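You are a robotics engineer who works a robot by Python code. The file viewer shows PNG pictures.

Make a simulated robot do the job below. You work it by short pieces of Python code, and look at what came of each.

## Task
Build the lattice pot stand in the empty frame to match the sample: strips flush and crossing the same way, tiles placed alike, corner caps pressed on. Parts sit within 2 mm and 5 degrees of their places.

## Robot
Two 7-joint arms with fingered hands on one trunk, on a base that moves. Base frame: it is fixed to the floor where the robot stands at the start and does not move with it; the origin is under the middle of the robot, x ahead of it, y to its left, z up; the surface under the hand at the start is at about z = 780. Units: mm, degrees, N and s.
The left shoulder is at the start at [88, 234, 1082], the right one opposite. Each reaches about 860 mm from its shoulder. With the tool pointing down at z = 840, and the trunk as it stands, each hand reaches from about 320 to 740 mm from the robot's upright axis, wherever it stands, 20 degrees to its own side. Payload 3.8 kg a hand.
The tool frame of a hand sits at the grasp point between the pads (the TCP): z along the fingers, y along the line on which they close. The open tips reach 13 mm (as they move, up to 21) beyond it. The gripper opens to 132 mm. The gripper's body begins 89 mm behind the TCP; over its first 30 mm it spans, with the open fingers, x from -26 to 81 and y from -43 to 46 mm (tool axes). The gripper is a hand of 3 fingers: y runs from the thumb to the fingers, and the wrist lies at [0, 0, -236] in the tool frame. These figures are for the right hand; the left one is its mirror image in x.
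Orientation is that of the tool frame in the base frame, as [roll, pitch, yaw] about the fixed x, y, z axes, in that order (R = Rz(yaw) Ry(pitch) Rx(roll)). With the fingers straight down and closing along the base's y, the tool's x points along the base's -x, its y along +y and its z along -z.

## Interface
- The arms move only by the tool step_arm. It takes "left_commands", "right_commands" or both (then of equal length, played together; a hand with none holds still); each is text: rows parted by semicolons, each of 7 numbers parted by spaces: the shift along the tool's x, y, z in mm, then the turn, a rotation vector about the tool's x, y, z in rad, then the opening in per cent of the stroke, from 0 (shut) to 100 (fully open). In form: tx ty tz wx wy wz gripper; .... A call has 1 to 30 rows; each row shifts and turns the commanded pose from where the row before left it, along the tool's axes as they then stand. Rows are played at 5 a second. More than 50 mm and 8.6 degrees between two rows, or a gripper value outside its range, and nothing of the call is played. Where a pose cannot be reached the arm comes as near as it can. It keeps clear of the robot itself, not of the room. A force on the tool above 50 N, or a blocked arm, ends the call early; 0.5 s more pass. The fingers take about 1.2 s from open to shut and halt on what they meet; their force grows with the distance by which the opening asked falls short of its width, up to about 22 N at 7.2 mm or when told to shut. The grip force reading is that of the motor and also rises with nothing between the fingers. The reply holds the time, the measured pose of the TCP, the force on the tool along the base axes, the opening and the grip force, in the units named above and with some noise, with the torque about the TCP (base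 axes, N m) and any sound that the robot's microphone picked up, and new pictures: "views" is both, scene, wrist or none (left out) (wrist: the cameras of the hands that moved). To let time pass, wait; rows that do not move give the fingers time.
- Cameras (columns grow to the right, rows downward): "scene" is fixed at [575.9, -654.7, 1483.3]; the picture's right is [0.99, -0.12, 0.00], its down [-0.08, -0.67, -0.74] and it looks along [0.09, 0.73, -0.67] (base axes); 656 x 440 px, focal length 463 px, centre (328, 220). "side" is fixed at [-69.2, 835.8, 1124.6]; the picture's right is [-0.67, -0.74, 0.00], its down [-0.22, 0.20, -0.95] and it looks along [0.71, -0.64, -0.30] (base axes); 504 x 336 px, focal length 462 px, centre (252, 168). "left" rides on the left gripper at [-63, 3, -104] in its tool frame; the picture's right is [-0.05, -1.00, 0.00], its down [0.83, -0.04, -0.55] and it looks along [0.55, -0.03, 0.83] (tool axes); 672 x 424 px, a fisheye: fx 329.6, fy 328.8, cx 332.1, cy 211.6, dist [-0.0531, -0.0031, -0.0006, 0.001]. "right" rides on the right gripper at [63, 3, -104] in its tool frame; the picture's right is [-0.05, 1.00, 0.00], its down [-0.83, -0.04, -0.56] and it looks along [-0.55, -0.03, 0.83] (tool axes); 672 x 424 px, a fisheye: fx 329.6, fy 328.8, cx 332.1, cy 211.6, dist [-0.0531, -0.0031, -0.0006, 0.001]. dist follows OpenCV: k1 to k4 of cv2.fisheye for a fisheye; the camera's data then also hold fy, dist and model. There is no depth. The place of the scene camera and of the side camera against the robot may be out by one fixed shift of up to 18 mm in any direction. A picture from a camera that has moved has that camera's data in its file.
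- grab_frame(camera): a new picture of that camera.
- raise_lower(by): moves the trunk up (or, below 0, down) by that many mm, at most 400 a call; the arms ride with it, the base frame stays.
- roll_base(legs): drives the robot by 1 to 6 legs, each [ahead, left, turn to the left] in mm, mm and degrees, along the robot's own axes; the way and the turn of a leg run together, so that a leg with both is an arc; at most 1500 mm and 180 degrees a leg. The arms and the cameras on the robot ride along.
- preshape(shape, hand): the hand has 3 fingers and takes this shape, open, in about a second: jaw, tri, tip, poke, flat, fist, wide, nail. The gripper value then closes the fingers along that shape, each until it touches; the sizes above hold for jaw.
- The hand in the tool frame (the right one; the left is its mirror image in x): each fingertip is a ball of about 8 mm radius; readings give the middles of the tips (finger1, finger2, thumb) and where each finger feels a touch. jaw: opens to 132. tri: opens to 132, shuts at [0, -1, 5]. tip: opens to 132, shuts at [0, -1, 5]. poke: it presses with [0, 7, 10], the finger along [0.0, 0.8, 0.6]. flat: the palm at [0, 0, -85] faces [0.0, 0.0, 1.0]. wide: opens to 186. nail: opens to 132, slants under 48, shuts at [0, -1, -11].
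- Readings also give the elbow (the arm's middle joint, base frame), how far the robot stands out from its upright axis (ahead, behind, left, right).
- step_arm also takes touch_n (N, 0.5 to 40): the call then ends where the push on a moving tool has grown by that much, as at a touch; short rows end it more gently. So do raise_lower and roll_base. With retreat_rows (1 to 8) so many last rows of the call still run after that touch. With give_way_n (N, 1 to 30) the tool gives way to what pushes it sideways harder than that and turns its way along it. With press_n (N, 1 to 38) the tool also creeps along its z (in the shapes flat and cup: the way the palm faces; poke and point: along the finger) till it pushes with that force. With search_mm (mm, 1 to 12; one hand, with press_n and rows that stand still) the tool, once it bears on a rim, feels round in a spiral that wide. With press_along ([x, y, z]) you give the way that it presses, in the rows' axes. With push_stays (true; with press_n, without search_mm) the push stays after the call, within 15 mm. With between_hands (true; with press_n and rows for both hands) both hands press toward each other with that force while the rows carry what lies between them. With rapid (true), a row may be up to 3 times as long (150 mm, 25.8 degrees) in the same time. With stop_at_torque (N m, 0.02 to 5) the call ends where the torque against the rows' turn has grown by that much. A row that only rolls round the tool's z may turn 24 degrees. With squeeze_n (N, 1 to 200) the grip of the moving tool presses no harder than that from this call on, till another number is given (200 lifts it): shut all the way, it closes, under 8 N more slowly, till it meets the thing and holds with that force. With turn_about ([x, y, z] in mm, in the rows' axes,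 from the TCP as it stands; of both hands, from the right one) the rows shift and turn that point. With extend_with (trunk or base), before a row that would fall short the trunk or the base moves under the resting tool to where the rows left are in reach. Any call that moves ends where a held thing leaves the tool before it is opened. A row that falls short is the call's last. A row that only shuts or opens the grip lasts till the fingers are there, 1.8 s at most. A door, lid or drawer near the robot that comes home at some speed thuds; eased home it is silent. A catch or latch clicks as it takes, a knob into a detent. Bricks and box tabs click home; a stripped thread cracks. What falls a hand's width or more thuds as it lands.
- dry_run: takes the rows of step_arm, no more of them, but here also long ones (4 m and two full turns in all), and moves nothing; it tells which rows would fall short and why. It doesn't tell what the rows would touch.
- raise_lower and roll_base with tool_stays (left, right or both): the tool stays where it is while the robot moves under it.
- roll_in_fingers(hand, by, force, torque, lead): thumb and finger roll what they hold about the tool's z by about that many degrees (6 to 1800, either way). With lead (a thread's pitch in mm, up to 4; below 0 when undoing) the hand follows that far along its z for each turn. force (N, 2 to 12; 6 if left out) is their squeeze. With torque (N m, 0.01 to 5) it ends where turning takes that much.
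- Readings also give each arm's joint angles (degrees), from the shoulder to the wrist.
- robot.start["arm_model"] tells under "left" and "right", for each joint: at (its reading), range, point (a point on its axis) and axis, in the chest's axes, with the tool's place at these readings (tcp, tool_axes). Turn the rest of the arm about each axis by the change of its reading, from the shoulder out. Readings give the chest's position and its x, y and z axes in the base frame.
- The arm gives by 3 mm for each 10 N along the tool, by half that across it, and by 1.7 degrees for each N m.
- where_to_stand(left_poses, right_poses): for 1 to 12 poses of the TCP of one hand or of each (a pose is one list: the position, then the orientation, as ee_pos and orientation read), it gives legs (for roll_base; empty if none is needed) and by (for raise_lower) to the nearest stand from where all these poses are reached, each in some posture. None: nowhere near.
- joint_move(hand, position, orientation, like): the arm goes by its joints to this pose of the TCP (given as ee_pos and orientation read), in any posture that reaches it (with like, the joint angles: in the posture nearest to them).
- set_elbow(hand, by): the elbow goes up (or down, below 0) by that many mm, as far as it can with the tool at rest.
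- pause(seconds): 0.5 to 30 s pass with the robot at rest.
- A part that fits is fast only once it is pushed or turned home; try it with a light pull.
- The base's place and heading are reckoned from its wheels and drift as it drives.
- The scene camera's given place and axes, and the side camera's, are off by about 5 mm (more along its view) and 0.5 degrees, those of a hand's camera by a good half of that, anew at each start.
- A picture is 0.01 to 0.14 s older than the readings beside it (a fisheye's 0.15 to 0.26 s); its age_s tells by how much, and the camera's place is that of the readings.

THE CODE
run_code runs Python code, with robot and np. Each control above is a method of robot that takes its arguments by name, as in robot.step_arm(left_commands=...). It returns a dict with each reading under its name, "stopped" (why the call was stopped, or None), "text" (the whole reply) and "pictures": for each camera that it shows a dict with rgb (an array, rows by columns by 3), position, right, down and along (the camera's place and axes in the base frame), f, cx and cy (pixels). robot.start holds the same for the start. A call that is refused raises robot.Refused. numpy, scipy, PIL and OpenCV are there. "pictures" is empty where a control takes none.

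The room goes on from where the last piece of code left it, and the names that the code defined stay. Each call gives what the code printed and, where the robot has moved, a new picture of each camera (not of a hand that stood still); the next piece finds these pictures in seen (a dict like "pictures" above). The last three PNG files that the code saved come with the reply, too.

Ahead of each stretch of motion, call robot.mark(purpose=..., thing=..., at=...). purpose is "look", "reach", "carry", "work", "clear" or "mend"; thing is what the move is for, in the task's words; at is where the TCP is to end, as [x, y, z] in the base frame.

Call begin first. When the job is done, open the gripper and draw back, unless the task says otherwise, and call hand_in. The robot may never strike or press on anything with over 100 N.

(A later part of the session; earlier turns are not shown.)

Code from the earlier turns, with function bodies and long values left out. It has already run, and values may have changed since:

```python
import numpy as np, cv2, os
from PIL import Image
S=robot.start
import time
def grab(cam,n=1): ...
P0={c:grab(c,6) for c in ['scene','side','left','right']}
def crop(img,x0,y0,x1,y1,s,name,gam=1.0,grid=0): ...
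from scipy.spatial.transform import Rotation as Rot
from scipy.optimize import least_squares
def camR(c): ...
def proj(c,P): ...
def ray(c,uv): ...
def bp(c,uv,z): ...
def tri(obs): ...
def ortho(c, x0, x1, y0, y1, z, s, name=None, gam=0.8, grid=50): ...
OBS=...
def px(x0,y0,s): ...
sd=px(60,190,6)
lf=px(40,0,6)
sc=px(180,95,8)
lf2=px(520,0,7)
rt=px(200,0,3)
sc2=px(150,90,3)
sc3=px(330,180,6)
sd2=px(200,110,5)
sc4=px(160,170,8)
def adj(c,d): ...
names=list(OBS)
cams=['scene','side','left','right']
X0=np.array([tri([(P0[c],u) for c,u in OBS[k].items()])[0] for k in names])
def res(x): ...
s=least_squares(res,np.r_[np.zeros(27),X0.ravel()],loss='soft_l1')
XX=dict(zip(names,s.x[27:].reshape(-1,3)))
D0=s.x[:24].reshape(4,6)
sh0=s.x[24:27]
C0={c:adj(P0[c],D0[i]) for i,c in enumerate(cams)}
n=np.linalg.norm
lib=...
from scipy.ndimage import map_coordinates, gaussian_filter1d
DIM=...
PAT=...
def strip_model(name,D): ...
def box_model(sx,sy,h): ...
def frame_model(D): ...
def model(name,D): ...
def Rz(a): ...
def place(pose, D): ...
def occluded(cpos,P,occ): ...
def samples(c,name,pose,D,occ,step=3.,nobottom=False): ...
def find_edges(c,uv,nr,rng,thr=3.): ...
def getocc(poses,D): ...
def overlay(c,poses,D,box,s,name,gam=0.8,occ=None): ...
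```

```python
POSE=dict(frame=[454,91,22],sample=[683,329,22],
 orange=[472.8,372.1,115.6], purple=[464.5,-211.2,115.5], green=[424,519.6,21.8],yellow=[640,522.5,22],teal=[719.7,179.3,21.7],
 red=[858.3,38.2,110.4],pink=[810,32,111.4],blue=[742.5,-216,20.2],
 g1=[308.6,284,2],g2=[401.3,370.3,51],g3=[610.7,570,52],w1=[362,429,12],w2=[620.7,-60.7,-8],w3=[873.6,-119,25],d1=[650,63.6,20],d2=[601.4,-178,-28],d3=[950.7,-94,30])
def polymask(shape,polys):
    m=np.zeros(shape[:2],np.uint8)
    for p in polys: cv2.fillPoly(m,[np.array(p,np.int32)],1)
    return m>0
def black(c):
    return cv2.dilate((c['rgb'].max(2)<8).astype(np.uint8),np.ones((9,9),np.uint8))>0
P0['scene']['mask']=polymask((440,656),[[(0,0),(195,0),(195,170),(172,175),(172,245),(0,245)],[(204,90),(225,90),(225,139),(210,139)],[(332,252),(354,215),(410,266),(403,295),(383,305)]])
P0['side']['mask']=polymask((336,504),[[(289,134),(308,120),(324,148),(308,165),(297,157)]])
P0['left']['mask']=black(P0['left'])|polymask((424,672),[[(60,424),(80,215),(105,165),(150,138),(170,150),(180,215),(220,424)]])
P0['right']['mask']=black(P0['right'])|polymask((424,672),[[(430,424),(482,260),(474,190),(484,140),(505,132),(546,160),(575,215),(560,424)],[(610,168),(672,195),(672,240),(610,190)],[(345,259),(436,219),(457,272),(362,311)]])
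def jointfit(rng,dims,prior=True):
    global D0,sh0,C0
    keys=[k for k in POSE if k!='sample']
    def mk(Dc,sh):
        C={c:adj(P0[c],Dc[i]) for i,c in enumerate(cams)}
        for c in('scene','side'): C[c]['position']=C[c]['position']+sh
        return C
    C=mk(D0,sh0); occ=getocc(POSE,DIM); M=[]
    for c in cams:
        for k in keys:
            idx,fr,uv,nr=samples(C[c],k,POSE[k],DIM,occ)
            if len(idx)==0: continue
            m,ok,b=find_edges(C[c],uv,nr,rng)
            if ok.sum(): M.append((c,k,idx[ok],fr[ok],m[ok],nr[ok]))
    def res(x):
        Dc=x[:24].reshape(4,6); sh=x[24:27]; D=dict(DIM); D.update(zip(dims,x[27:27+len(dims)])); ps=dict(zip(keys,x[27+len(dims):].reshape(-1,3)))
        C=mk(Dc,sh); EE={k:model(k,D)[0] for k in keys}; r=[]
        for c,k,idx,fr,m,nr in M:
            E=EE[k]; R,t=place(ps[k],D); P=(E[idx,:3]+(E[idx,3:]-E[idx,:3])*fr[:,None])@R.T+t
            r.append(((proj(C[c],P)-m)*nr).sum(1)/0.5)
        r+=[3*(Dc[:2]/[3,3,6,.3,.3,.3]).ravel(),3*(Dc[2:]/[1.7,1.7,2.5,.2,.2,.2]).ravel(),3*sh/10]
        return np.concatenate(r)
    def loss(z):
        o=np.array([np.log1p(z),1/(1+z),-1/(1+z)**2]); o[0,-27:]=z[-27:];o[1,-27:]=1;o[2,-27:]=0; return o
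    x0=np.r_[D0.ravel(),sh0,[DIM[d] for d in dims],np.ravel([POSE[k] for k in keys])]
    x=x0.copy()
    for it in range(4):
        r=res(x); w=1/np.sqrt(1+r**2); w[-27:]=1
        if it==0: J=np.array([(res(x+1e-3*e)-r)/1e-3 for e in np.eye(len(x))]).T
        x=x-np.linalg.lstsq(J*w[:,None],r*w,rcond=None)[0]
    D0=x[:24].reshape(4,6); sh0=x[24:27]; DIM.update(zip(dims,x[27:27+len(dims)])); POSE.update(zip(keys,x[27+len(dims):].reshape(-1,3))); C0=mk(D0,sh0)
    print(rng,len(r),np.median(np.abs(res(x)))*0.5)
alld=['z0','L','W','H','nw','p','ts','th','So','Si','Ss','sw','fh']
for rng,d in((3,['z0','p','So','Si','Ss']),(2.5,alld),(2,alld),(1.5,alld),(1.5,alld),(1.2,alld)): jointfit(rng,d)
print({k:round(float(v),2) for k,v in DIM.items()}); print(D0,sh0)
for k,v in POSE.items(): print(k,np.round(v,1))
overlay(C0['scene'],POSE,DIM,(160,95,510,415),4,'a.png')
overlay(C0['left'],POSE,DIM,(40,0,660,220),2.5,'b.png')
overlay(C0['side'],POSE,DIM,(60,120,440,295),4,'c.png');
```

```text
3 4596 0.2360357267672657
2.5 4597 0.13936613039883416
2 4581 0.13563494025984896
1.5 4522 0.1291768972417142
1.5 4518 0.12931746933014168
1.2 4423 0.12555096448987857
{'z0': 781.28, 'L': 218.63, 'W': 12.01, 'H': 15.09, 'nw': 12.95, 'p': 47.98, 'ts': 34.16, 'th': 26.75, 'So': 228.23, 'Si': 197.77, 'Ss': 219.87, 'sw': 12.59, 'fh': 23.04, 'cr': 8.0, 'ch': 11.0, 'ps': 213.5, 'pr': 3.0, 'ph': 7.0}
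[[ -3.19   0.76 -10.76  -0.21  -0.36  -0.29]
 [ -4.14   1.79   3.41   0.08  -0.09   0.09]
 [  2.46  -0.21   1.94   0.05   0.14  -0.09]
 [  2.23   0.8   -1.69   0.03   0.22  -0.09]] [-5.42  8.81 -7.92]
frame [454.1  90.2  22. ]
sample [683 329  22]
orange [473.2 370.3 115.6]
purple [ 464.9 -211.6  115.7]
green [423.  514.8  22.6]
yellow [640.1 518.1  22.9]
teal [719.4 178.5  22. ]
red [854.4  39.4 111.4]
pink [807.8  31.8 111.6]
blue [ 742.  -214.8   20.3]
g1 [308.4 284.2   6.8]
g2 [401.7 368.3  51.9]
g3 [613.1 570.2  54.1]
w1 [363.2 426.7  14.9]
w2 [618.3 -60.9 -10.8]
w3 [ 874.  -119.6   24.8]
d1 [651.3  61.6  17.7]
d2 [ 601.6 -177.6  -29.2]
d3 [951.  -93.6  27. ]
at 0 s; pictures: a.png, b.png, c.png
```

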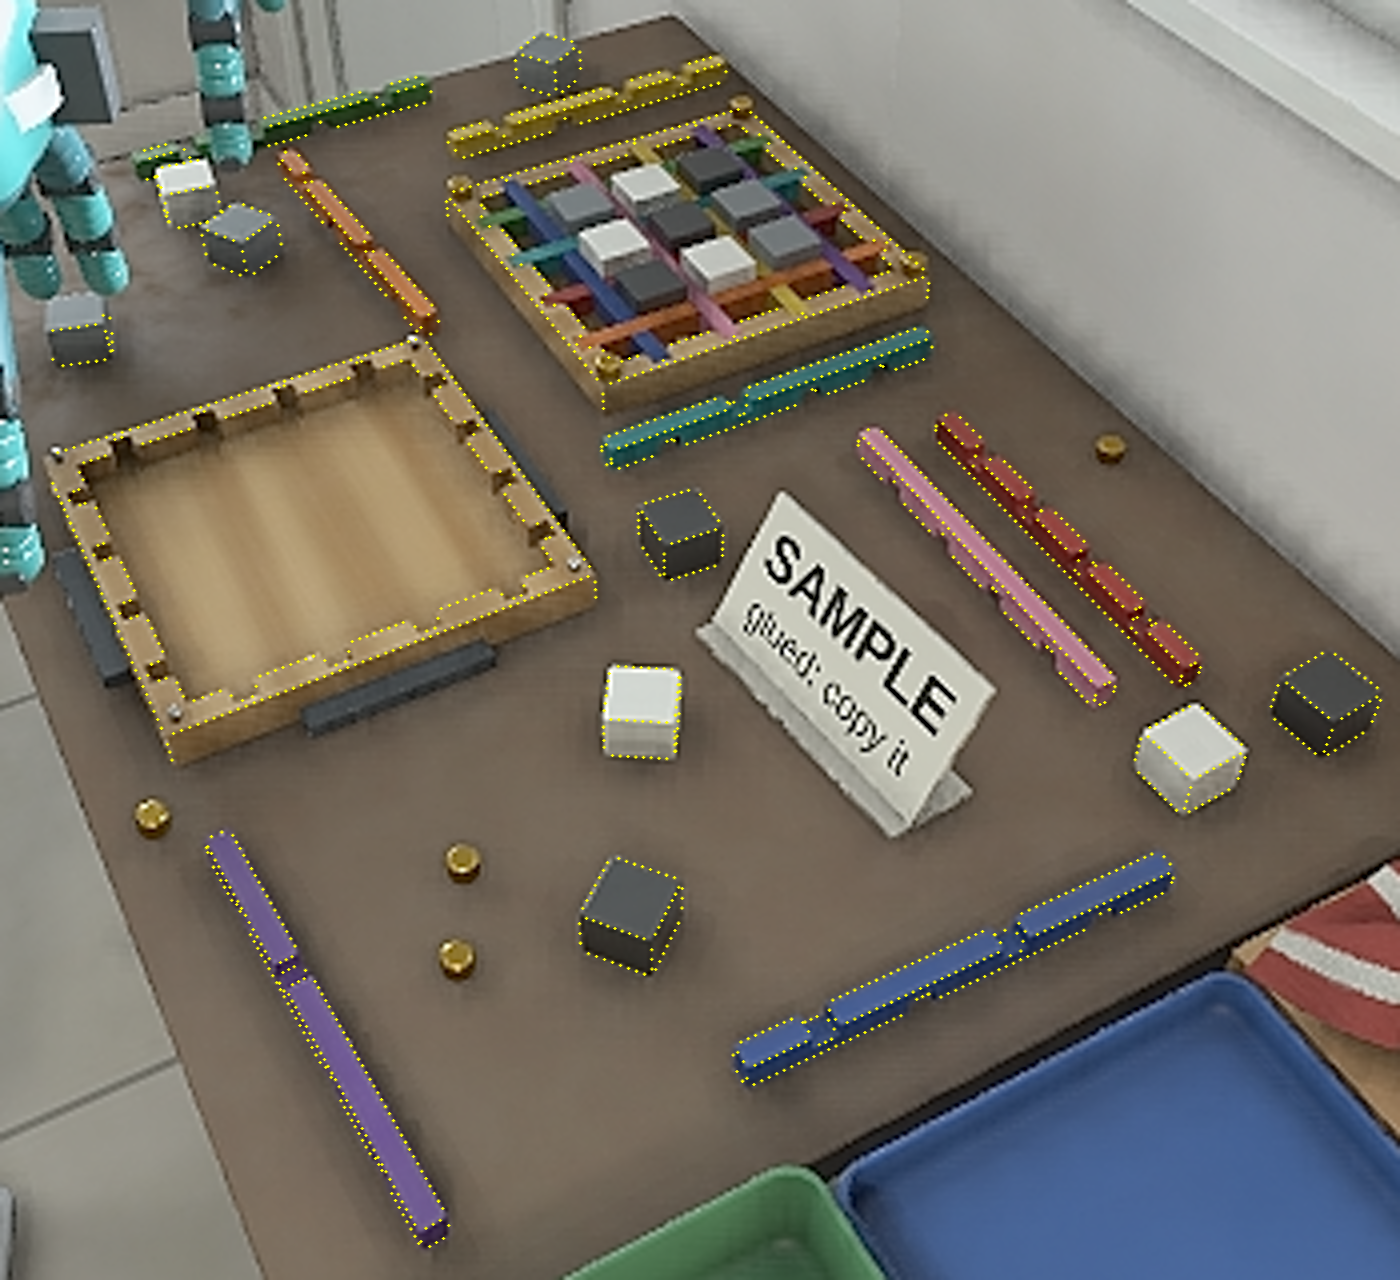

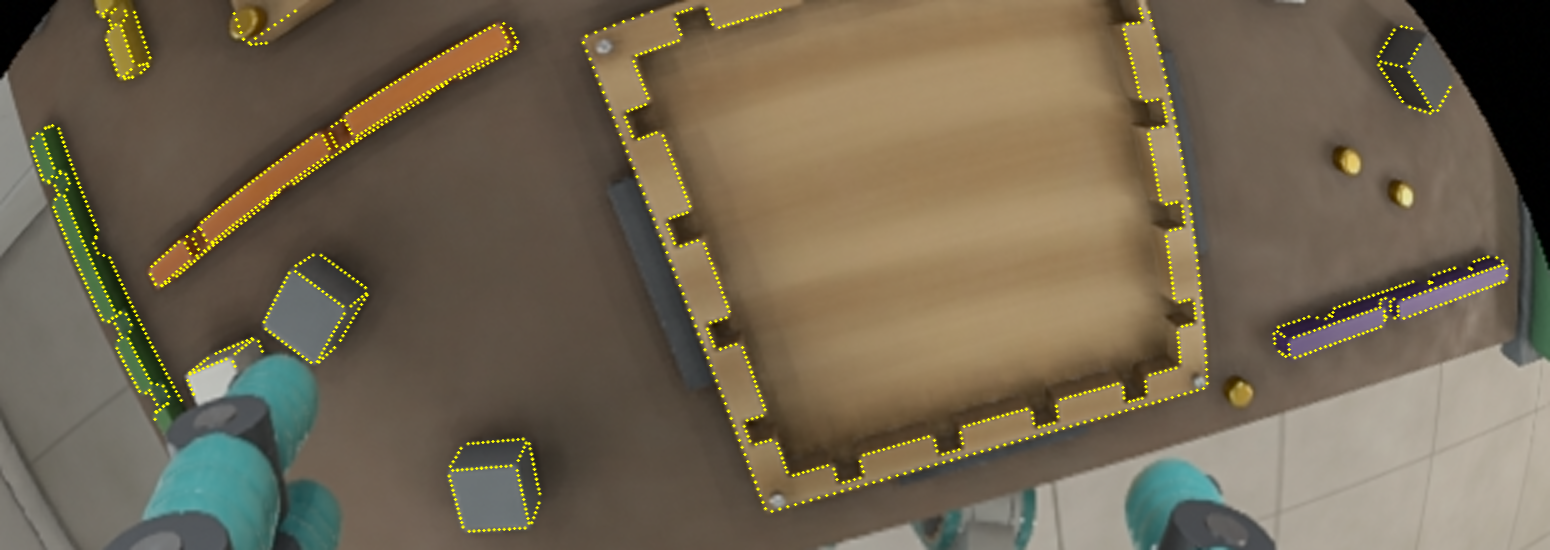

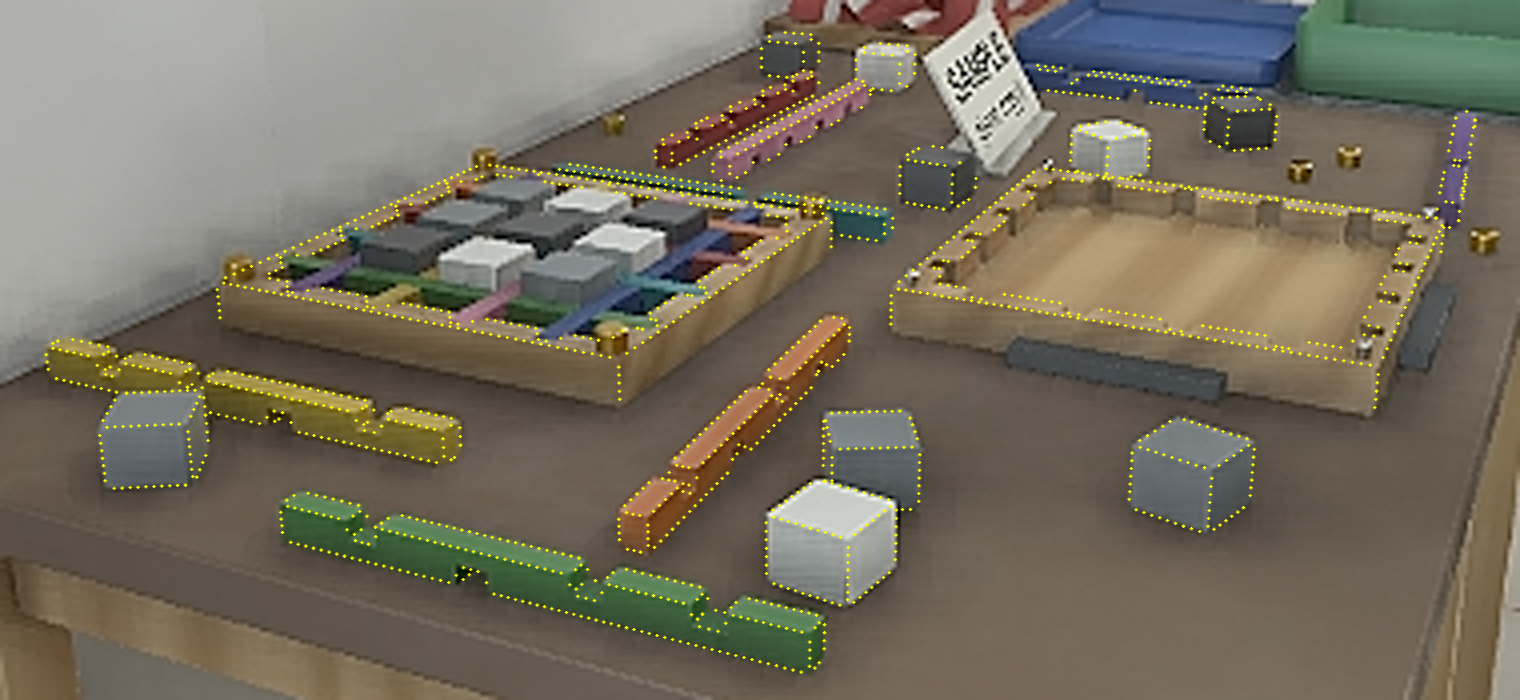

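```python
AM=S['arm_model']
def fk(hand,q,pts=False):
    m=AM[hand]; R=np.eye(3); t=np.zeros(3); P=[];A=[]
    for a0,p,ax,a in zip(m['at'],m['point'],m['axis'],q):
        p=np.array(p); ax=np.array(ax)/np.linalg.norm(ax); P.append(R@p+t); A.append(R@ax)
        Ri=Rot.from_rotvec(ax*np.radians(a-a0)).as_matrix(); t=R@(p-Ri@p)+t; R=R@Ri
    p=R@np.array(m['tcp'])+t; Rt=R@np.array(m['tool_axes']).T
    return (p,Rt,np.array(P),np.array(A)) if pts else (p,Rt)
def Rdown(psi): return Rz(psi)@np.diag([1.,-1,-1])
def ik(hand,p,R,q0,it=80):
    rg=np.array(AM[hand]['range']); q=np.array(q0,float); mid=rg.mean(1); hw=(rg[:,1]-rg[:,0])/2
    for i in range(it):
        pp,RR,P,A=fk(hand,q,True)
        e=np.r_[p-pp,200*Rot.from_matrix(R@RR.T).as_rotvec()]
        if np.linalg.norm(e)<0.3 and i>10: break
        J=np.vstack([np.cross(A,pp-P).T,200*A.T])
        free=np.ones(7)
        for _ in range(3):
            Jf=J*free; Ji=Jf.T@np.linalg.inv(Jf@Jf.T+100*np.eye(6)); dq=np.degrees(Ji@e)
            bad=((q+dq>rg[:,1])|(q+dq<rg[:,0]))&(free>0)&((q>=rg[:,1]-.01)|(q<=rg[:,0]+.01))
            if not bad.any(): break
            free[bad]=0
        dq*=min(1,15/max(1e-6,np.abs(dq).max())); q=np.clip(q+dq,rg[:,0],rg[:,1])
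    return q,np.linalg.norm(e)
CP=np.array(S['chest position']); CA=np.array(S['chest axes']).T
print(CP+CA@fk('right',AM['right']['at'])[0])
for h in('left','right'):
    _,_,P,A=fk(h,AM[h]['at'],True); print(h,np.round(CP+P@CA.T))
sg={'left':1,'right':-1}
print('right hand reach map, tool down z=800, psi 180; rows x, cols y')
ys=np.arange(200,-601,-50); print('    ',ys)
for x in range(760,199,-40):
    print(x,''.join(('    #' if ik('right',CA.T@(np.array([x,y,800])-CP),CA.T@Rdown(180),AM['right']['at'])[1]<1 else '    .') for y in ys))
def pose6(x,y,z,psi): return [float(x),float(y),float(z),180.,0.,float((psi+180)%360-180)]
for nm,kw in [('cap4',dict(right_poses=[pose6(905,112,795,202)])),
 ('red+frame',dict(right_poses=[pose6(854,39,797,112),pose6(463,68,805,202)])),
 ('red+yel+frame',dict(right_poses=[pose6(854,39,797,112),pose6(463,68,805,202)],left_poses=[pose6(640,518,797,202),pose6(476,99,805,292),pose6(423,515,797,202)])),
 ('all',dict(right_poses=[pose6(854,39,797,112),pose6(463,68,805,202),pose6(905,112,795,202),pose6(951,-94,805,202),pose6(465,-212,797,112),pose6(385,-93,795,202),pose6(388,63,805,112)],left_poses=[pose6(640,518,797,202),pose6(476,99,805,292),pose6(308,284,805,187)]))]:
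    r=robot.where_to_stand(**kw); print(nm,r['text'])
```

```text
[ 410.73 -153.2  1090.93]
left [[  58.  174. 1065.]
 [  87.  235. 1082.]
 [ 155.  301. 1100.]
 [ 331.  434. 1154.]
 [ 385.  361. 1195.]
 [ 446.  180. 1262.]
 [ 446.  180. 1207.]]
right [[  58. -173. 1065.]
 [  87. -233. 1085.]
 [ 159. -292. 1111.]
 [ 339. -408. 1188.]
 [ 379. -334. 1241.]
 [ 411. -153. 1327.]
 [ 411. -153. 1272.]]
right hand reach map, tool down z=800, psi 180; rows x, cols y
     [ 200  150  100   50    0  -50 -100 -150 -200 -250 -300 -350 -400 -450 -500 -550 -600]
760     .    .    .    .    .    .    .    .    .    .    .    .    .    .    .    .    .
720     .    .    .    .    .    .    .    .    .    .    .    .    .    .    .    .    .
680     .    .    .    .    .    #    #    #    #    #    #    #    #    .    .    .    .
640     .    .    .    #    #    #    #    #    #    #    #    #    #    #    #    .    .
600     .    .    #    #    #    #    #    #    #    #    #    #    #    #    #    #    .
560     .    #    #    #    #    #    #    #    #    #    #    #    #    #    #    #    #
520     #    #    #    #    #    #    #    #    #    #    #    #    #    #    #    #    #
480     #    #    #    #    #    #    #    #    #    #    #    #    #    #    #    #    #
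440     #    #    #    #    #    #    #    #    #    #    #    #    #    #    #    #    #
400     #    #    #    #    #    #    #    #    #    #    #    #    #    #    #    #    #
360     #    #    #    #    #    #    #    #    #    #    #    #    #    #    #    #    #
320     #    #    #    #    #    #    #    #    #    #    #    #    #    #    #    #    #
280     #    #    #    #    #    #    .    .    .    .    .    .    #    #    #    #    #
240     #    #    #    #    #    .    .    .    .    .    .    .    .    #    #    #    #
200     #    #    #    #    #    .    .    .    .    .    .    .    .    .    #    #    #
cap4 legs: [[225.0, 0.0, 0.0], [0.0, 0.0, 60.0]]
by: 0.0
red+frame legs: [[225.0, -75.0, 0.0], [0.0, 0.0, 30.0]]
by: 0.0
red+yel+frame legs: [[225.0, -75.0, 0.0], [0.0, 0.0, 30.0]]
by: 0.0
all legs: None
by: None
at 0 s; pictures: scene, side
```

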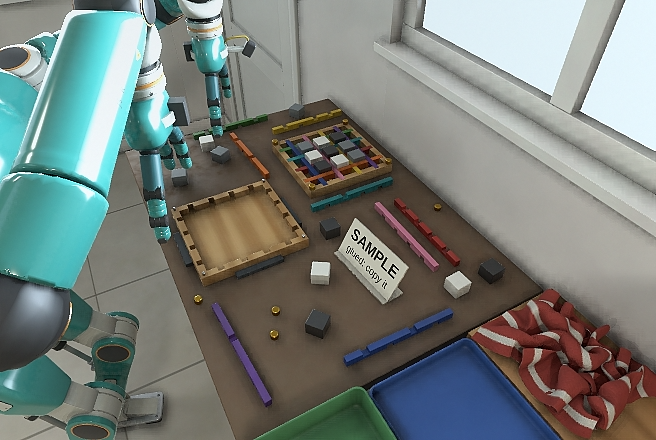

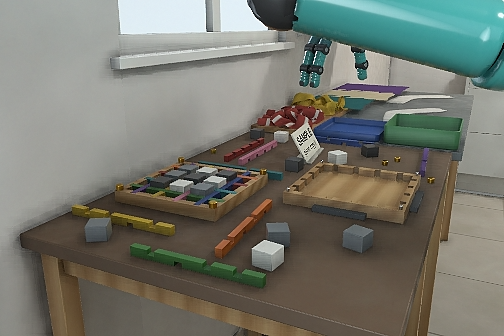

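```python
lib2=r'''
LAST=dict(S)
def Rof(o): return Rot.from_euler('xyz',o,degrees=True).as_matrix()
def cur(h,r=None):
    r=r or LAST; return np.array(r[h+'_ee_pos'],float),Rof(r[h+'_orientation'])
def psi_of(R): return np.degrees(np.arctan2(R[1,0],R[0,0]))%360
def rows_from(p,R,seq):
    out=[]
    for p1,R1,g in seq:
        t=R.T@(np.asarray(p1,float)-p); w=Rot.from_matrix(R.T@R1).as_rotvec()
        out.append('%.3f %.3f %.3f %.5f %.5f %.5f %.2f'%(*t,*w,g)); p,R=np.asarray(p1,float),R1
    return '; '.join(out)
def dry(h,seq,p=None,R=None):
    if p is None: p,R=cur(h)
    return robot.dry_run(**{h+'_commands':rows_from(p,R,seq)})['text']
UU=Rz(22)[:,0];VV=Rz(22)[:,1]
def uv(p): return np.array([np.dot(p[:2],UU[:2]),np.dot(p[:2],VV[:2])])
def xy(u,v,z=0): return UU*u+VV*v+np.array([0,0,z])
'''
exec(lib2)
for x,y in [(720,-234),(760,-234),(800,-234),(850,-234),(240,-280),(200,-280),(300,0),(260,0),(220,0)]:
    print((x,y),dry('right',[((x,y,800),Rdown(180),100)]))
print('table far edge',[uv(bp(C0['scene'],np.array(q),781.)) for q in [(328,98),(440,196),(542,288)]])
print('table near edge',[uv(bp(C0['left'],np.array(q),781.)) for q in [(170,272),(540,168),(640,137)]])
print('table sides',uv(bp(C0['scene'],np.array((280,111)),781.)),uv(bp(C0['scene'],np.array((420,361)),781.)))
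print('toe',bp(C0['scene'],np.array((163,400)),10.), 'knee',tri([(C0['scene'],np.array((115,352))),(C0['left'],np.array((437,250)))]))
p,e=tri([(C0['scene'],np.array((374.5,41))),(C0['side'],np.array((111,57)))]);print('sill',p,uv(p),e)
crop(P0['scene']['f32'],330,0,656,300,3,'a.png',1,20)
crop(P0['side']['f32'],60,0,400,160,4,'b.png',1,20)
```

```text
(720, -234) right hand would fall short: row 1 (row 1: the arm is stretched; short by 13.0 mm and 0.0 degrees; the last pose is in reach with the trunk moved by -50.0 mm; with extend_with the robot looks for a place from which the rows are in reach)
right fingertips at the last pose, as now bent (base frame): [[708.0, -159.0, 795.0], [732.0, -159.0, 795.0], [720.0, -308.0, 795.0]]
(760, -234) right hand would fall short: row 1 (row 1: the arm is stretched; short by 65.0 mm and 0.0 degrees; no clear posture reaches the last pose from here; it does with the base 100.0 mm ahead and 0.0 to the left; it does with the tool turned by [0.0, -30.0, 0.0] degrees about the base axes; with extend_with the robot looks for a place from which the rows are in reach)
right fingertips at the last pose, as now bent (base frame): [[748.0, -159.0, 795.0], [772.0, -159.0, 795.0], [760.0, -308.0, 795.0]]
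(800, -234) right hand would fall short: row 1 (row 1: the arm is stretched; short by 113.0 mm and 0.0 degrees; no clear posture reaches the last pose from here; it does with the base 200.0 mm ahead and 0.0 to the left; with extend_with the robot looks for a place from which the rows are in reach)
right fingertips at the last pose, as now bent (base frame): [[788.0, -159.0, 795.0], [812.0, -159.0, 795.0], [800.0, -308.0, 795.0]]
(850, -234) right hand would fall short: row 1 (row 1: the arm is stretched; short by 170.0 mm and 0.0 degrees; no clear posture reaches the last pose from here; it does with the base 200.0 mm ahead and 0.0 to the left; with extend_with the robot looks for a place from which the rows are in reach)
right fingertips at the last pose, as now bent (base frame): [[838.0, -159.0, 795.0], [862.0, -159.0, 795.0], [850.0, -308.0, 795.0]]
(240, -280) right hand would fall short: row 1 (row 1: joint 4, 6 at its end (1 is at the shoulder); short by 155.0 mm and 0.0 degrees; the last pose is in reach with the trunk moved by 100.0 mm; with extend_with the robot looks for a place from which the rows are in reach)
right fingertips at the last pose, as now bent (base frame): [[228.0, -205.0, 794.0], [252.0, -205.0, 794.0], [240.0, -354.0, 795.0]]
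(200, -280) right hand would fall short: row 1 (row 1: joint 4, 6 at its end (1 is at the shoulder); short by 192.0 mm and 0.0 degrees; no clear posture reaches the last pose from here; it does with the base -71.0 mm ahead and 71.0 to the left; it does with the tool turned by [-21.0, 21.0, 0.0] degrees about the base axes; with extend_with the robot looks for a place from which the rows are in reach)
right fingertips at the last pose, as now bent (base frame): [[188.0, -205.0, 795.0], [212.0, -205.0, 794.0], [200.0, -354.0, 795.0]]
(300, 0) every row is in reach
right fingertips at the last pose, as now bent (base frame): [[288.0, 75.0, 795.0], [312.0, 75.0, 795.0], [300.0, -74.0, 796.0]]
(260, 0) right hand would fall short: row 1 (row 1: the arm would meet the robot's body; short by 37.0 mm and 0.0 degrees; the last pose is in reach with the trunk moved by -50.0 mm; with extend_with the robot looks for a place from which the rows are in reach)
right fingertips at the last pose, as now bent (base frame): [[248.0, 75.0, 795.0], [272.0, 75.0, 795.0], [260.0, -74.0, 796.0]]
(220, 0) right hand would fall short: row 1 (row 1: the arm would meet the robot's body; short by 78.0 mm and 0.0 degrees; the last pose is in reach with the trunk moved by -250.0 mm; with extend_with the robot looks for a place from which the rows are in reach)
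right fingertips at the last pose, as now bent (base frame): [[208.0, 75.0, 795.0], [232.0, 75.0, 795.0], [220.0, -74.0, 796.0]]
table far edge [array([912.4 , 345.04]), array([ 916.11, -202.69]), array([ 912.94, -516.47])]
table near edge [array([295.34, 342.11]), array([ 297.64, -243.42]), array([ 296.69, -497.7 ])]
table sides [747.5  343.17] [ 612.11 -530.3 ]
toe [106.95 125.56  10.  ] knee (array([144.71, -60.3 , 629.24]), [array([-17.6,  -8.4]), array([  6., -19.])])
sill [ 802.54  429.71 1050.52] [905.08  97.78] [array([ 0.3, -1.6]), array([0.9, 1.7])]
at 0 s; pictures: scene, side, a.png, b.png
```

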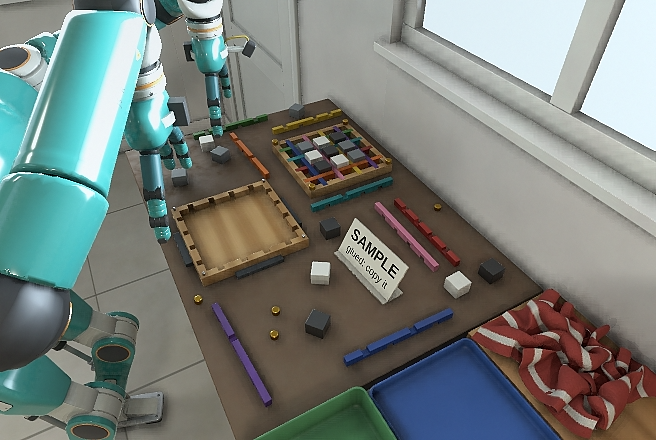

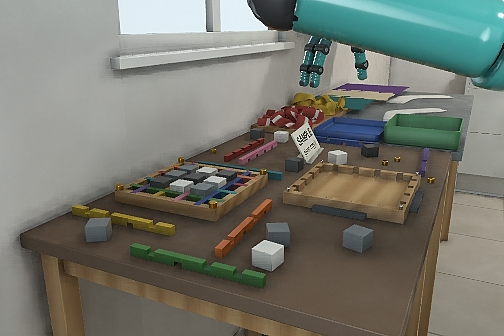

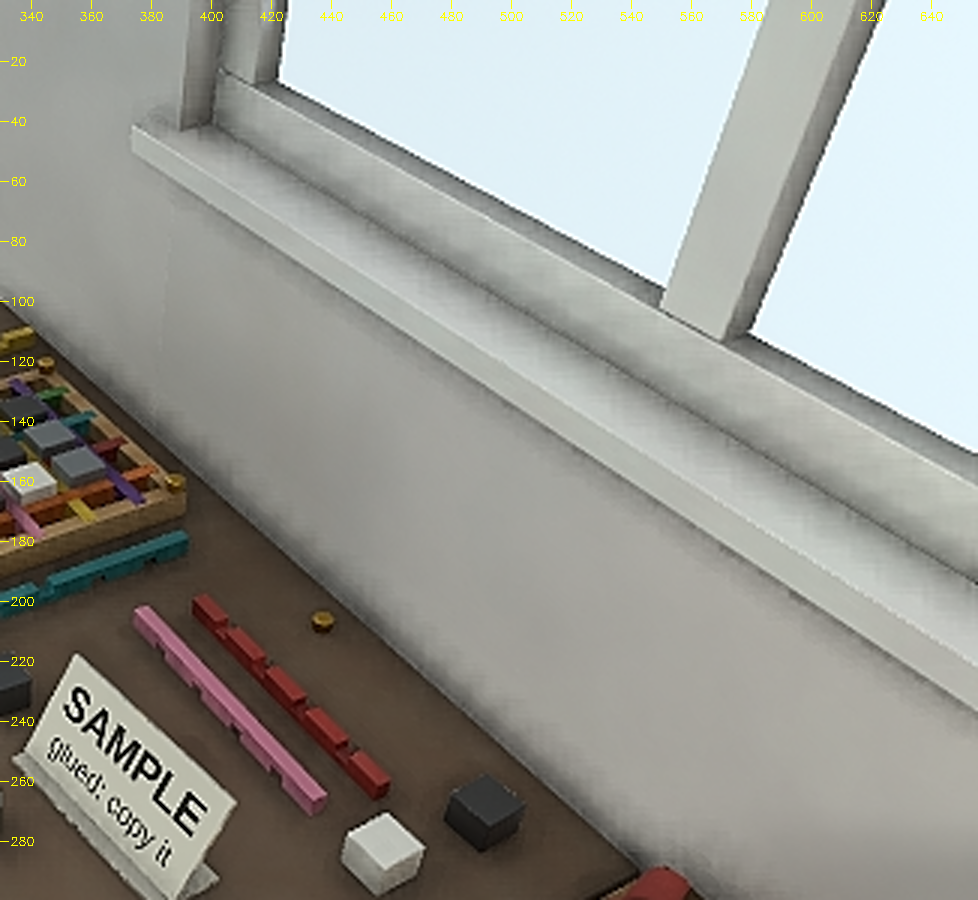

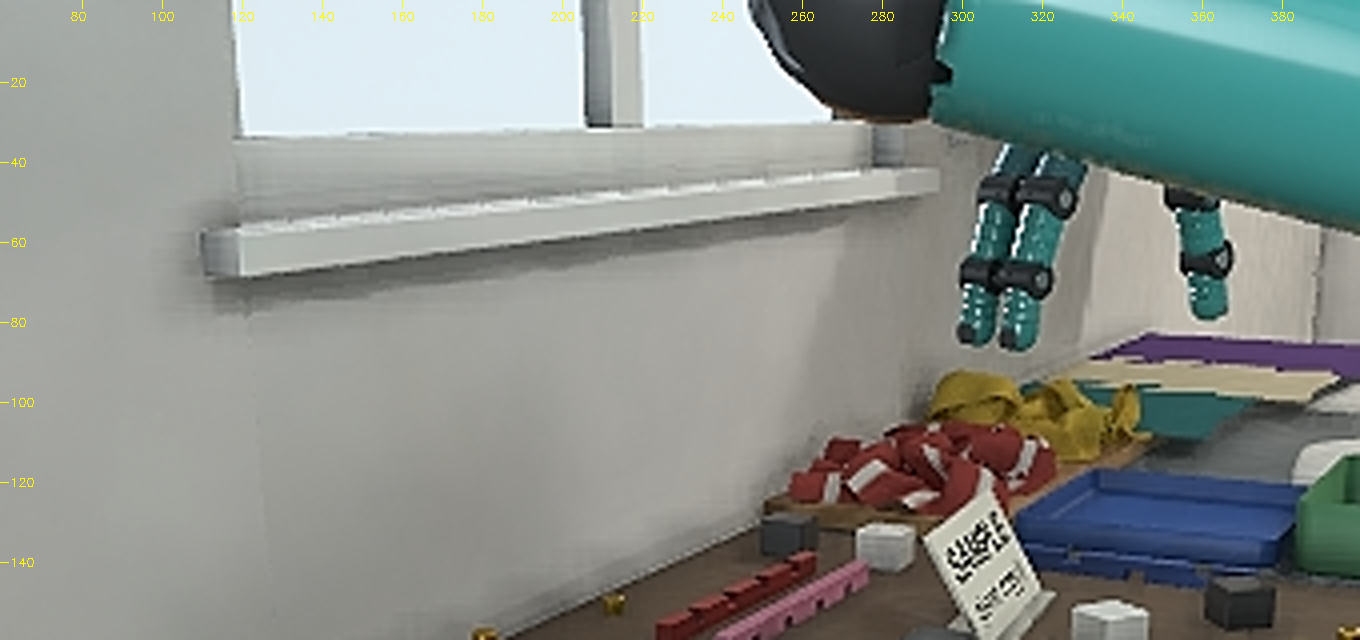

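```python
p,e=tri([(C0['scene'],np.array((374.5,41.5))),(C0['side'],np.array((119.5,56.5)))]);print('sill',p,uv(p),e)
def test(h,u0,v0,pts):
    # pts in table coords (u,v,z,psi relative to table); emulate the stand
    p,R=cur(h); seq=[]; ps=180
    for u,v,z,psi in pts:
        while abs(psi-ps)>90:
            ps+=np.sign(psi-ps)*90; seq.append(((u-u0,v-v0,z),Rdown(ps),30))
        ps=psi; seq.append(((u-u0,v-v0,z),Rdown(psi),30))
    return dry(h,seq).split('\n')[0][:330]
for u0 in(105,120):
  v0=-87; print('u0',u0)
  for ps in(90,270): print('red',ps,test('right',u0,v0,[(807,-283,900,ps),(807,-283,797,ps),(807,-283,900,ps),(455,-110,900,180),(455,-110,803,180)]))
  for ps in(180,0): print('yel',ps,test('left',u0,v0,[(788,241,900,ps),(788,241,797,ps),(788,241,900,ps),(479,-86,900,ps+90),(479,-86,803,ps+90)]))
  for ps in(180,0): print('green',ps,test('left',u0,v0,[(585,319,900,ps),(585,319,797,ps),(585,319,900,ps),(455,-14,900,ps),(455,-14,803,ps)]))
  print('blue',test('right',u0,v0,[(607,-477,900,180),(607,-477,797,180),(607,-477,900,180),(383,-86,880,270),(383,-86,803,270)]))
  for ps in(90,270): print('pink',ps,test('right',u0,v0,[(761,-273,900,ps),(761,-273,797,ps),(761,-273,900,ps),(431,-86,880,ps),(431,-86,803,ps)]))
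```

```text
sill [ 798.99  414.49 1053.06] [896.08  85.  ] [array([ 0.1, -0.6]), array([0.3, 0.6])]
u0 105
red 90 every row is in reach
red 270 every row is in reach
yel 180 every row is in reach
yel 0 left hand would fall short: row 2, 3, 4, 5 (row 2: joint 7 at its end (1 is at the shoulder); short by 1.0 mm and 86.0 degrees; another posture of the arm reaches the last pose; with extend_with the robot looks for a place from which the rows are in reach)
green 180 every row is in reach
green 0 left hand would fall short: row 2, 3, 4, 5 (row 2: joint 7 at its end (1 is at the shoulder); short by 0.0 mm and 66.0 degrees; another posture of the arm reaches the last pose; with extend_with the robot looks for a place from which the rows are in reach)
blue every row is in reach
pink 90 every row is in reach
pink 270 every row is in reach
u0 120
red 90 every row is in reach
red 270 every row is in reach
yel 180 every row is in reach
yel 0 left hand would fall short: row 2, 3, 4, 5 (row 2: joint 7 at its end (1 is at the shoulder); short by 1.0 mm and 82.0 degrees; another posture of the arm reaches the last pose; with extend_with the robot looks for a place from which the rows are in reach)
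green 180 every row is in reach
green 0 left hand would fall short: row 2, 3, 4, 5 (row 2: joint 7 at its end (1 is at the shoulder); short by 0.0 mm and 65.0 degrees; another posture of the arm reaches the last pose; with extend_with the robot looks for a place from which the rows are in reach)
blue every row is in reach
pink 90 every row is in reach
pink 270 every row is in reach
at 0 s; pictures: scene, side
```

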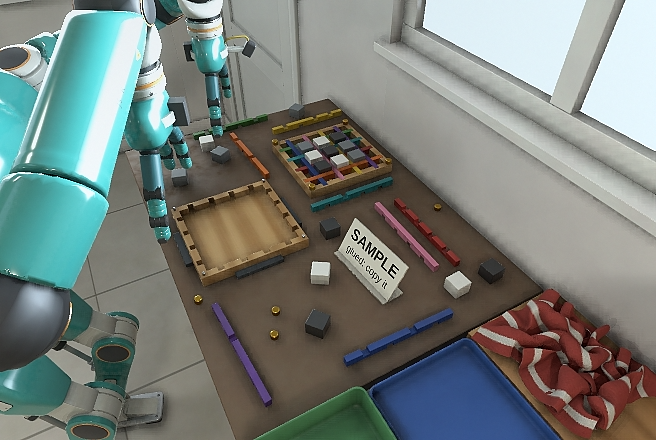

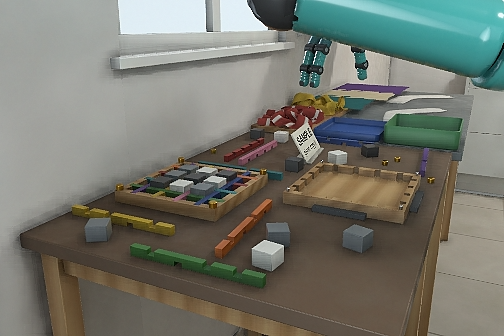

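```python
KEYS=['ee_pos','orientation','wrist_force','wrist_torque','grip_width','grasp_force','fingertips','joint angles']
def rep(r,h=None):
    global LAST
    LAST={**LAST,**{k:v for k,v in r.items() if k not in('pictures',)}}
    print('t',r.get('t'),'stopped',r['stopped'])
    for hh in ([h] if h else ['left','right']):
        if hh+'_ee_pos' in r:
            p,R=cur(hh,r); print(hh,'uvz',np.r_[uv(p),p[2]],'psi %.2f'%psi_of(R),*[ (k.split('_')[-1],r.get(hh+'_'+k)) for k in KEYS])
    return r
robot.mark(purpose='reach',thing='red strip',at=[854,39,797])
r=robot.roll_base(legs=[[129.6,-63.7,21.8]])
rep(r); print(r['text'])
```

```text
t 1.9 stopped None
left uvz [ 561.72   94.02 1027.2 ] psi 202.40 ('pos', [485.6, 297.6, 1027.2]) ('orientation', [179.9, 0.0, -157.6]) ('force', [0.0, -0.5, -0.1]) ('torque', [0.01, 0.03, 0.03]) ('width', 131.9) ('force', 0.0) ('fingertips', [[-12.4, 74.2, 5.0], [11.5, 74.6, 4.8], [-0.9, -74.7, 4.3]]) ('joint angles', [115.6, 70.0, -53.6, 109.8, -70.3, 109.3, -18.5])
right uvz [ 526.44 -238.9  1091.3 ] psi 202.30 ('pos', [577.6, -24.3, 1091.3]) ('orientation', [180.0, -0.1, -157.7]) ('force', [0.5, -0.1, -0.5]) ('torque', [0.02, 0.02, 0.0]) ('width', 132.0) ('force', 0.1) ('fingertips', [[12.1, 74.3, 6.0], [-12.1, 74.5, 5.2], [-0.4, -75.3, 4.0]]) ('joint angles', [124.4, 66.1, -50.8, 108.0, 118.0, -115.2, -10.1])
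t: 1.9
left_ee_pos: [485.6, 297.6, 1027.2]
left_orientation: [179.9, 0.0, -157.6]
left_wrist_force: [0.0, -0.5, -0.1]
left_wrist_torque: [0.01, 0.03, 0.03]
left_grip_width: 131.9
left_grasp_force: 0.0
left_shape: jaw
left_fingertips: [[-12.4, 74.2, 5.0], [11.5, 74.6, 4.8], [-0.9, -74.7, 4.3]]
left_joint angles: [115.6, 70.0, -53.6, 109.8, -70.3, 109.3, -18.5]
left_elbow: [282.3, 488.5, 1155.0]
right_ee_pos: [577.6, -24.3, 1091.3]
right_orientation: [180.0, -0.1, -157.7]
right_wrist_force: [0.5, -0.1, -0.5]
right_wrist_torque: [0.02, 0.02, 0.0]
right_grip_width: 132.0
right_grasp_force: 0.1
right_shape: jaw
right_fingertips: [[12.1, 74.3, 6.0], [-12.1, 74.5, 5.2], [-0.4, -75.3, 4.0]]
right_joint angles: [124.4, 66.1, -50.8, 108.0, 118.0, -115.2, -10.1]
right_elbow: [608.3, -285.0, 1187.6]
trunk travel left (down, up): [-375.0, 107.0]
robot x, y, heading: [139.2, -35.4, 22.3]
stands out: [535.0, 280.0, 504.0, 480.0]
chest position: [177.1, -22.2, 1074.5]
chest axes: [[0.8262, 0.3379, -0.4507], [-0.3785, 0.9256, 0.0001], [0.4172, 0.1705, 0.8927]]
at 2 s; pictures: scene, right, left, side
```

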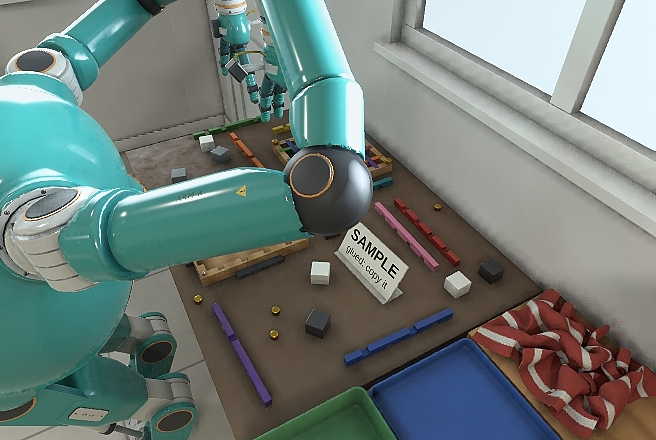

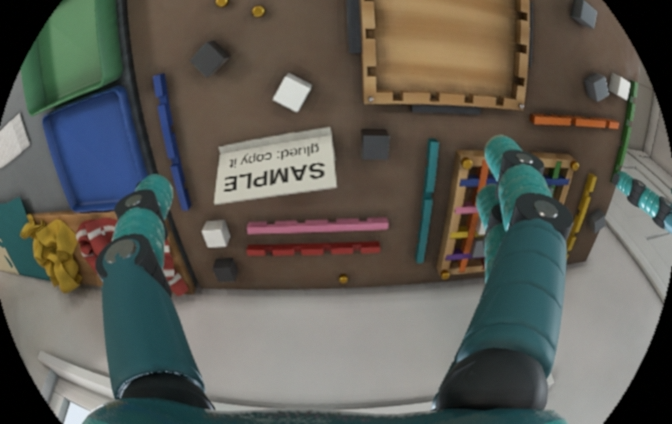

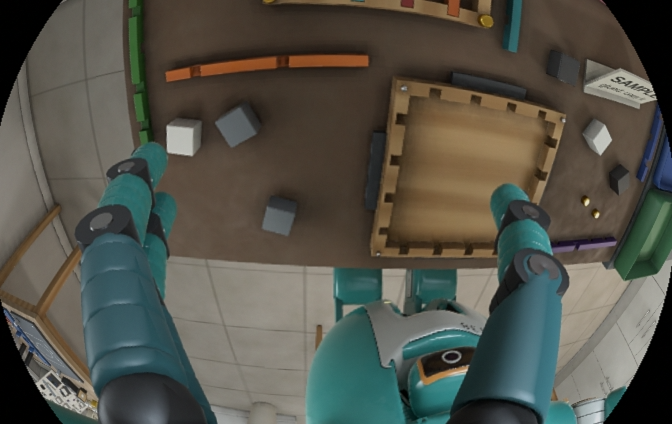

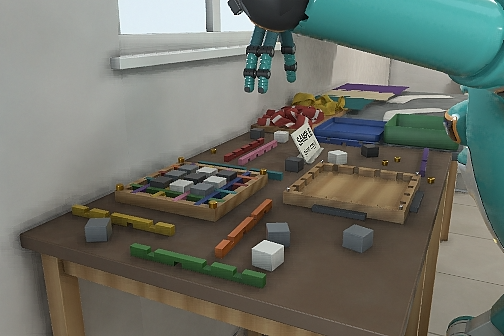

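```python
lib3=r'''
import scipy.sparse as sp
def fingermask(c,tips,hand):
    m=np.zeros(c['rgb'].shape[:2],np.uint8)
    for i,t in enumerate(np.array(tips,float)):
        sgn=1 if i<2 else -1
        a=t; b=t+[t[0]*0.15,0,-24]; d=np.array([t[0]*1.3,sgn*38,-100.])
        for s in np.linspace(0,1,8):
            for q,r in((a+(b-a)*s,10+3*s),(b+(d-b)*s,13+5*s)):
                P=c['tp']+c['tR']@q; v=P-c['position']; L=np.linalg.norm(v); v/=L
                e1=np.cross(v,[0.3,0.5,0.8]); e1/=np.linalg.norm(e1); e2=np.cross(v,e1); an=np.linspace(0,6.28,20)[:,None]
                cv2.fillConvexPoly(m,np.round(proj(c,P+r*(np.cos(an)*e1+np.sin(an)*e2))).astype(np.int32),1)
    return m>0
def shot(h,n=3):
    acc=0;ps=[];Rs=[];tp=[];tR=[];tips=[]
    for i in range(n):
        r=robot.grab_frame(camera=h); p=r['pictures'][h]; acc=acc+p['rgb'].astype(np.float32)
        ps.append(p['position']); Rs.append(camR(p).T)
        if h in('left','right'):
            rr=r if h+'_ee_pos' in r else LAST
            a,b=cur(h,rr); tp.append(a); tR.append(b); tips.append(rr[h+'_fingertips'])
    q=dict(p); q['f32']=acc/n; q['rgb']=np.clip(acc/n+.5,0,255).astype(np.uint8); q['position']=np.mean(ps,0)
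    q['right'],q['down'],q['along']=Rot.from_matrix(Rs).mean().as_matrix().T; q['cam']=h; q['stand']=STAND
    if tp:
        q['tp']=np.mean(tp,0); q['tR']=Rot.from_matrix(tR).mean().as_matrix(); q['tips']=np.mean(tips,0)
        q['mask']=black(q)|fingermask(q,q['tips'],h)
    return q
PIV=np.array([454.,90.,0])
def standT(s): R=Rz(s[2]); return R,PIV+np.array([s[0],s[1],0])-R@PIV
def R2W(p,R=None,k=None):
    A,t=standT(PAR['stand',STAND if k is None else k]); return (A@p+t) if R is None else (A@p+t,A@R)
def W2R(p,R=None,k=None):
    A,t=standT(PAR['stand',STAND if k is None else k]); return A.T@(p-t) if R is None else (A.T@(p-t),A.T@R)
def camW(v,P=None):
    P=P or PAR; d=P['mount',v['cam']]+(P.get(('jit',v.get('id')),0))
    q=adj(v,d)
    if v['cam'] in('scene','side'): q['position']=q['position']+P['sh',0]
    else:
        A,t=standT(P['stand',v['stand']]); q['position']=A@q['position']+t
        for k in('right','down','along'): q[k]=A@q[k]
    return q
def addview(v,objs=None):
    v['id']=len(VIEWS); v['objs']=list(objs if objs is not None else LOOSE); VIEWS.append(v)
    if v['cam'] in('left','right'): PAR['jit',v['id']]=np.zeros(6)
    return v
def measure(v,rng):
    c=camW(v); poses={k:POSE[k] for k in v['objs']}; occ=getocc(poses,DIM); M=[]
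    for k in v['objs']:
        idx,fr,u,nr=samples(c,k,POSE[k],DIM,occ,step=4.)
        if len(idx)==0: continue
        m,ok,b=find_edges(c,u,nr,rng)
        if ok.sum(): M.append((k,idx[ok],fr[ok],m[ok],nr[ok]))
    v['M']=M
PRI={'mount':lambda k:np.array([3,3,6,.3,.3,.3]) if k in('scene','side') else np.array([1.7,1.7,2.5,.2,.2,.2]),'sh':lambda k:np.full(3,10.),'jit':lambda k:np.array([.3,.3,.3,.06,.06,.06]),'stand':lambda k:np.array([20,20,2.])}
def bundle(views,free,iters=3):
    P=dict(PAR)
    for k in POSE: P['pose',k]=np.array(POSE[k],float)
    for k in DIM: P['dim',k]=np.array([DIM[k]],float)
    def vres(v,P,only=None):
        c=camW(v,P); D={k:P['dim',k][0] for k in DIM}; r=[]
        for k,idx,fr,m,nr in v['M']:
            if only and k!=only: r.append(None); continue
            E=model(k,D)[0]; R,t=place(P['pose',k],D); X=(E[idx,:3]+(E[idx,3:]-E[idx,:3])*fr[:,None])@R.T+t
            r.append(((proj(c,X)-m)*nr).sum(1)/0.5)
        return r
    off=np.cumsum([0]+[len(P[f]) for f in free]); Js=[]
    for it in range(iters):
        H=np.zeros((off[-1],off[-1])); g=np.zeros(off[-1]); allr=[]
        for vi,v in enumerate(views):
            if not v['M']: 
                if it==0: Js.append(None)
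                continue
            r0=vres(v,P); r=np.concatenate(r0); allr.append(r)
            if it==0:
                J=np.zeros((len(r),off[-1])); ks=[m[0] for m in v['M']]
                for f,o in zip(free,off):
                    if (f[0]=='mount' and f[1]!=v['cam']) or (f[0]=='jit' and f[1]!=v['id']) or (f[0]=='stand' and (f[1]!=v['stand'] or v['cam'] in('scene','side'))) or (f[0]=='pose' and f[1] not in ks): continue
                    for j in range(len(P[f])):
                        Q=dict(P); Q[f]=P[f].copy(); Q[f][j]+=1e-3
                        r1=vres(v,Q,f[1] if f[0]=='pose' else None)
                        J[:,o+j]=(np.concatenate([a if a is not None else b for a,b in zip(r1,r0)])-r)/1e-3
                Js.append(J)
            J=Js[vi]; w=1/(1+r**2)/9; H+=J.T@(J*w[:,None]); g+=J.T@(w*r)
        for f,o in zip(free,off):
            n=len(P[f]); i=np.arange(o,o+n)
            if f[0] in PRI: s=PRI[f[0]](f[1]); H[i,i]+=1/s**2; g[i]+=P[f]/s**2
            else: H[i,i]+=1e-2
        dx=-np.linalg.solve(H,g)
        for f,o in zip(free,off): P[f]=P[f]+dx[o:o+len(P[f])]
    for f in free:
        if f[0]=='pose': POSE[f[1]]=P[f]
        elif f[0]=='dim': DIM[f[1]]=float(P[f][0])
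        else: PAR[f]=P[f]
    return [round(float(np.median(np.abs(r)))*0.5,2) for r in allr]
def fullfit(rngs=(1.5,),dims=(),remeasure=None):
    free=[k for k in PAR if k!=('stand',0)]+[('pose',k) for k in POSE]+[('dim',d) for d in dims]
    for rng in rngs:
        for v in (remeasure or VIEWS): measure(v,rng)
        e=bundle(VIEWS,free)
    print('resid px',e)
def show(v,name,box=None,s=2,objs=None):
    c=camW(v); h,w=v['rgb'].shape[:2]
    return overlay(c,{k:POSE[k] for k in (objs or v['objs'])},DIM,box or (0,0,w,h),s,name)
'''
exec(lib3)
PAR={('mount',c):D0[i].copy() for i,c in enumerate(cams)}; PAR['sh',0]=sh0.copy(); PAR['stand',0]=np.zeros(3); PAR['stand',1]=np.zeros(3)
VIEWS=[]; LOOSE=list(POSE)
for c in cams:
    v=dict(P0[c]); v['cam']=c; v['stand']=0; addview(v)
STAND=1
vl=addview(shot('left',4)); vr=addview(shot('right',4))
for rng in(5,3,2):
    measure(vl,rng);measure(vr,rng); print(bundle([vl,vr],[('stand',1)]),PAR['stand',1])
t=time.time(); fullfit((2,1.5,1.2),alld); print(time.time()-t)
print({k:round(float(v),2) for k,v in DIM.items()})
for k,v in PAR.items(): print(k,v)
for k,v in POSE.items(): print(k,np.round(v,1))
show(vl,'a.png'); im=show(vr,'b.png')
mm=vr['rgb'].copy(); mm[vr['mask']]//=2; Image.fromarray(mm).save('c.png')
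```

```text
[0.55, 0.43] [ 0.27 -0.63 -0.16]
[0.53, 0.39] [ 0.3  -0.69 -0.19]
[0.51, 0.38] [ 0.32 -0.7  -0.19]
resid px [0.1, 0.14, 0.14, 0.15, 0.18, 0.16]
5.498767614364624
{'z0': 780.53, 'L': 218.78, 'W': 12.09, 'H': 15.06, 'nw': 12.91, 'p': 48.0, 'ts': 34.27, 'th': 26.74, 'So': 228.38, 'Si': 197.9, 'Ss': 219.94, 'sw': 12.63, 'fh': 23.11, 'cr': 8.0, 'ch': 11.0, 'ps': 213.5, 'pr': 3.0, 'ph': 7.0}
('mount', 'scene') [ -3.01   0.91 -10.86  -0.21  -0.37  -0.28]
('mount', 'side') [-4.16  1.8   2.59  0.07 -0.09  0.08]
('mount', 'left') [ 2.41  0.22  2.73  0.2   0.11 -0.03]
('mount', 'right') [ 2.26  1.3  -1.15  0.02  0.18 -0.13]
('sh', 0) [-5.12  8.86 -8.42]
('stand', 0) [0. 0. 0.]
('stand', 1) [-0.39 -0.54 -0.29]
('jit', 2) [ 0.08 -0.07 -0.1   0.01  0.02 -0.05]
('jit', 3) [ 0.06 -0.13 -0.02  0.06  0.02  0.01]
('jit', 4) [-0.    0.08  0.14  0.   -0.01  0.05]
('jit', 5) [ 0.01  0.17  0.   -0.05 -0.01 -0.02]
frame [454.5  90.2  22. ]
sample [683.6 328.6  22. ]
orange [473.5 370.5 115.6]
purple [ 465.2 -211.8  115.7]
green [423.3 515.1  22.7]
yellow [640.6 518.5  22.8]
teal [720.  178.9  21.9]
red [854.8  39.4 111.3]
pink [808.1  31.7 111.6]
blue [ 742.4 -214.8   20.3]
g1 [308.6 284.2   6.8]
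g2 [401.9 368.4  51.8]
g3 [613.4 570.6  54.3]
w1 [363.3 427.2  14.4]
w2 [618.7 -60.9 -10.7]
w3 [ 874.3 -119.7   24.5]
d1 [651.5  62.   18.3]
d2 [ 602.1 -177.8  -29.6]
d3 [951.  -93.6  26.2]
at 2 s; pictures: a.png, b.png, c.png
```

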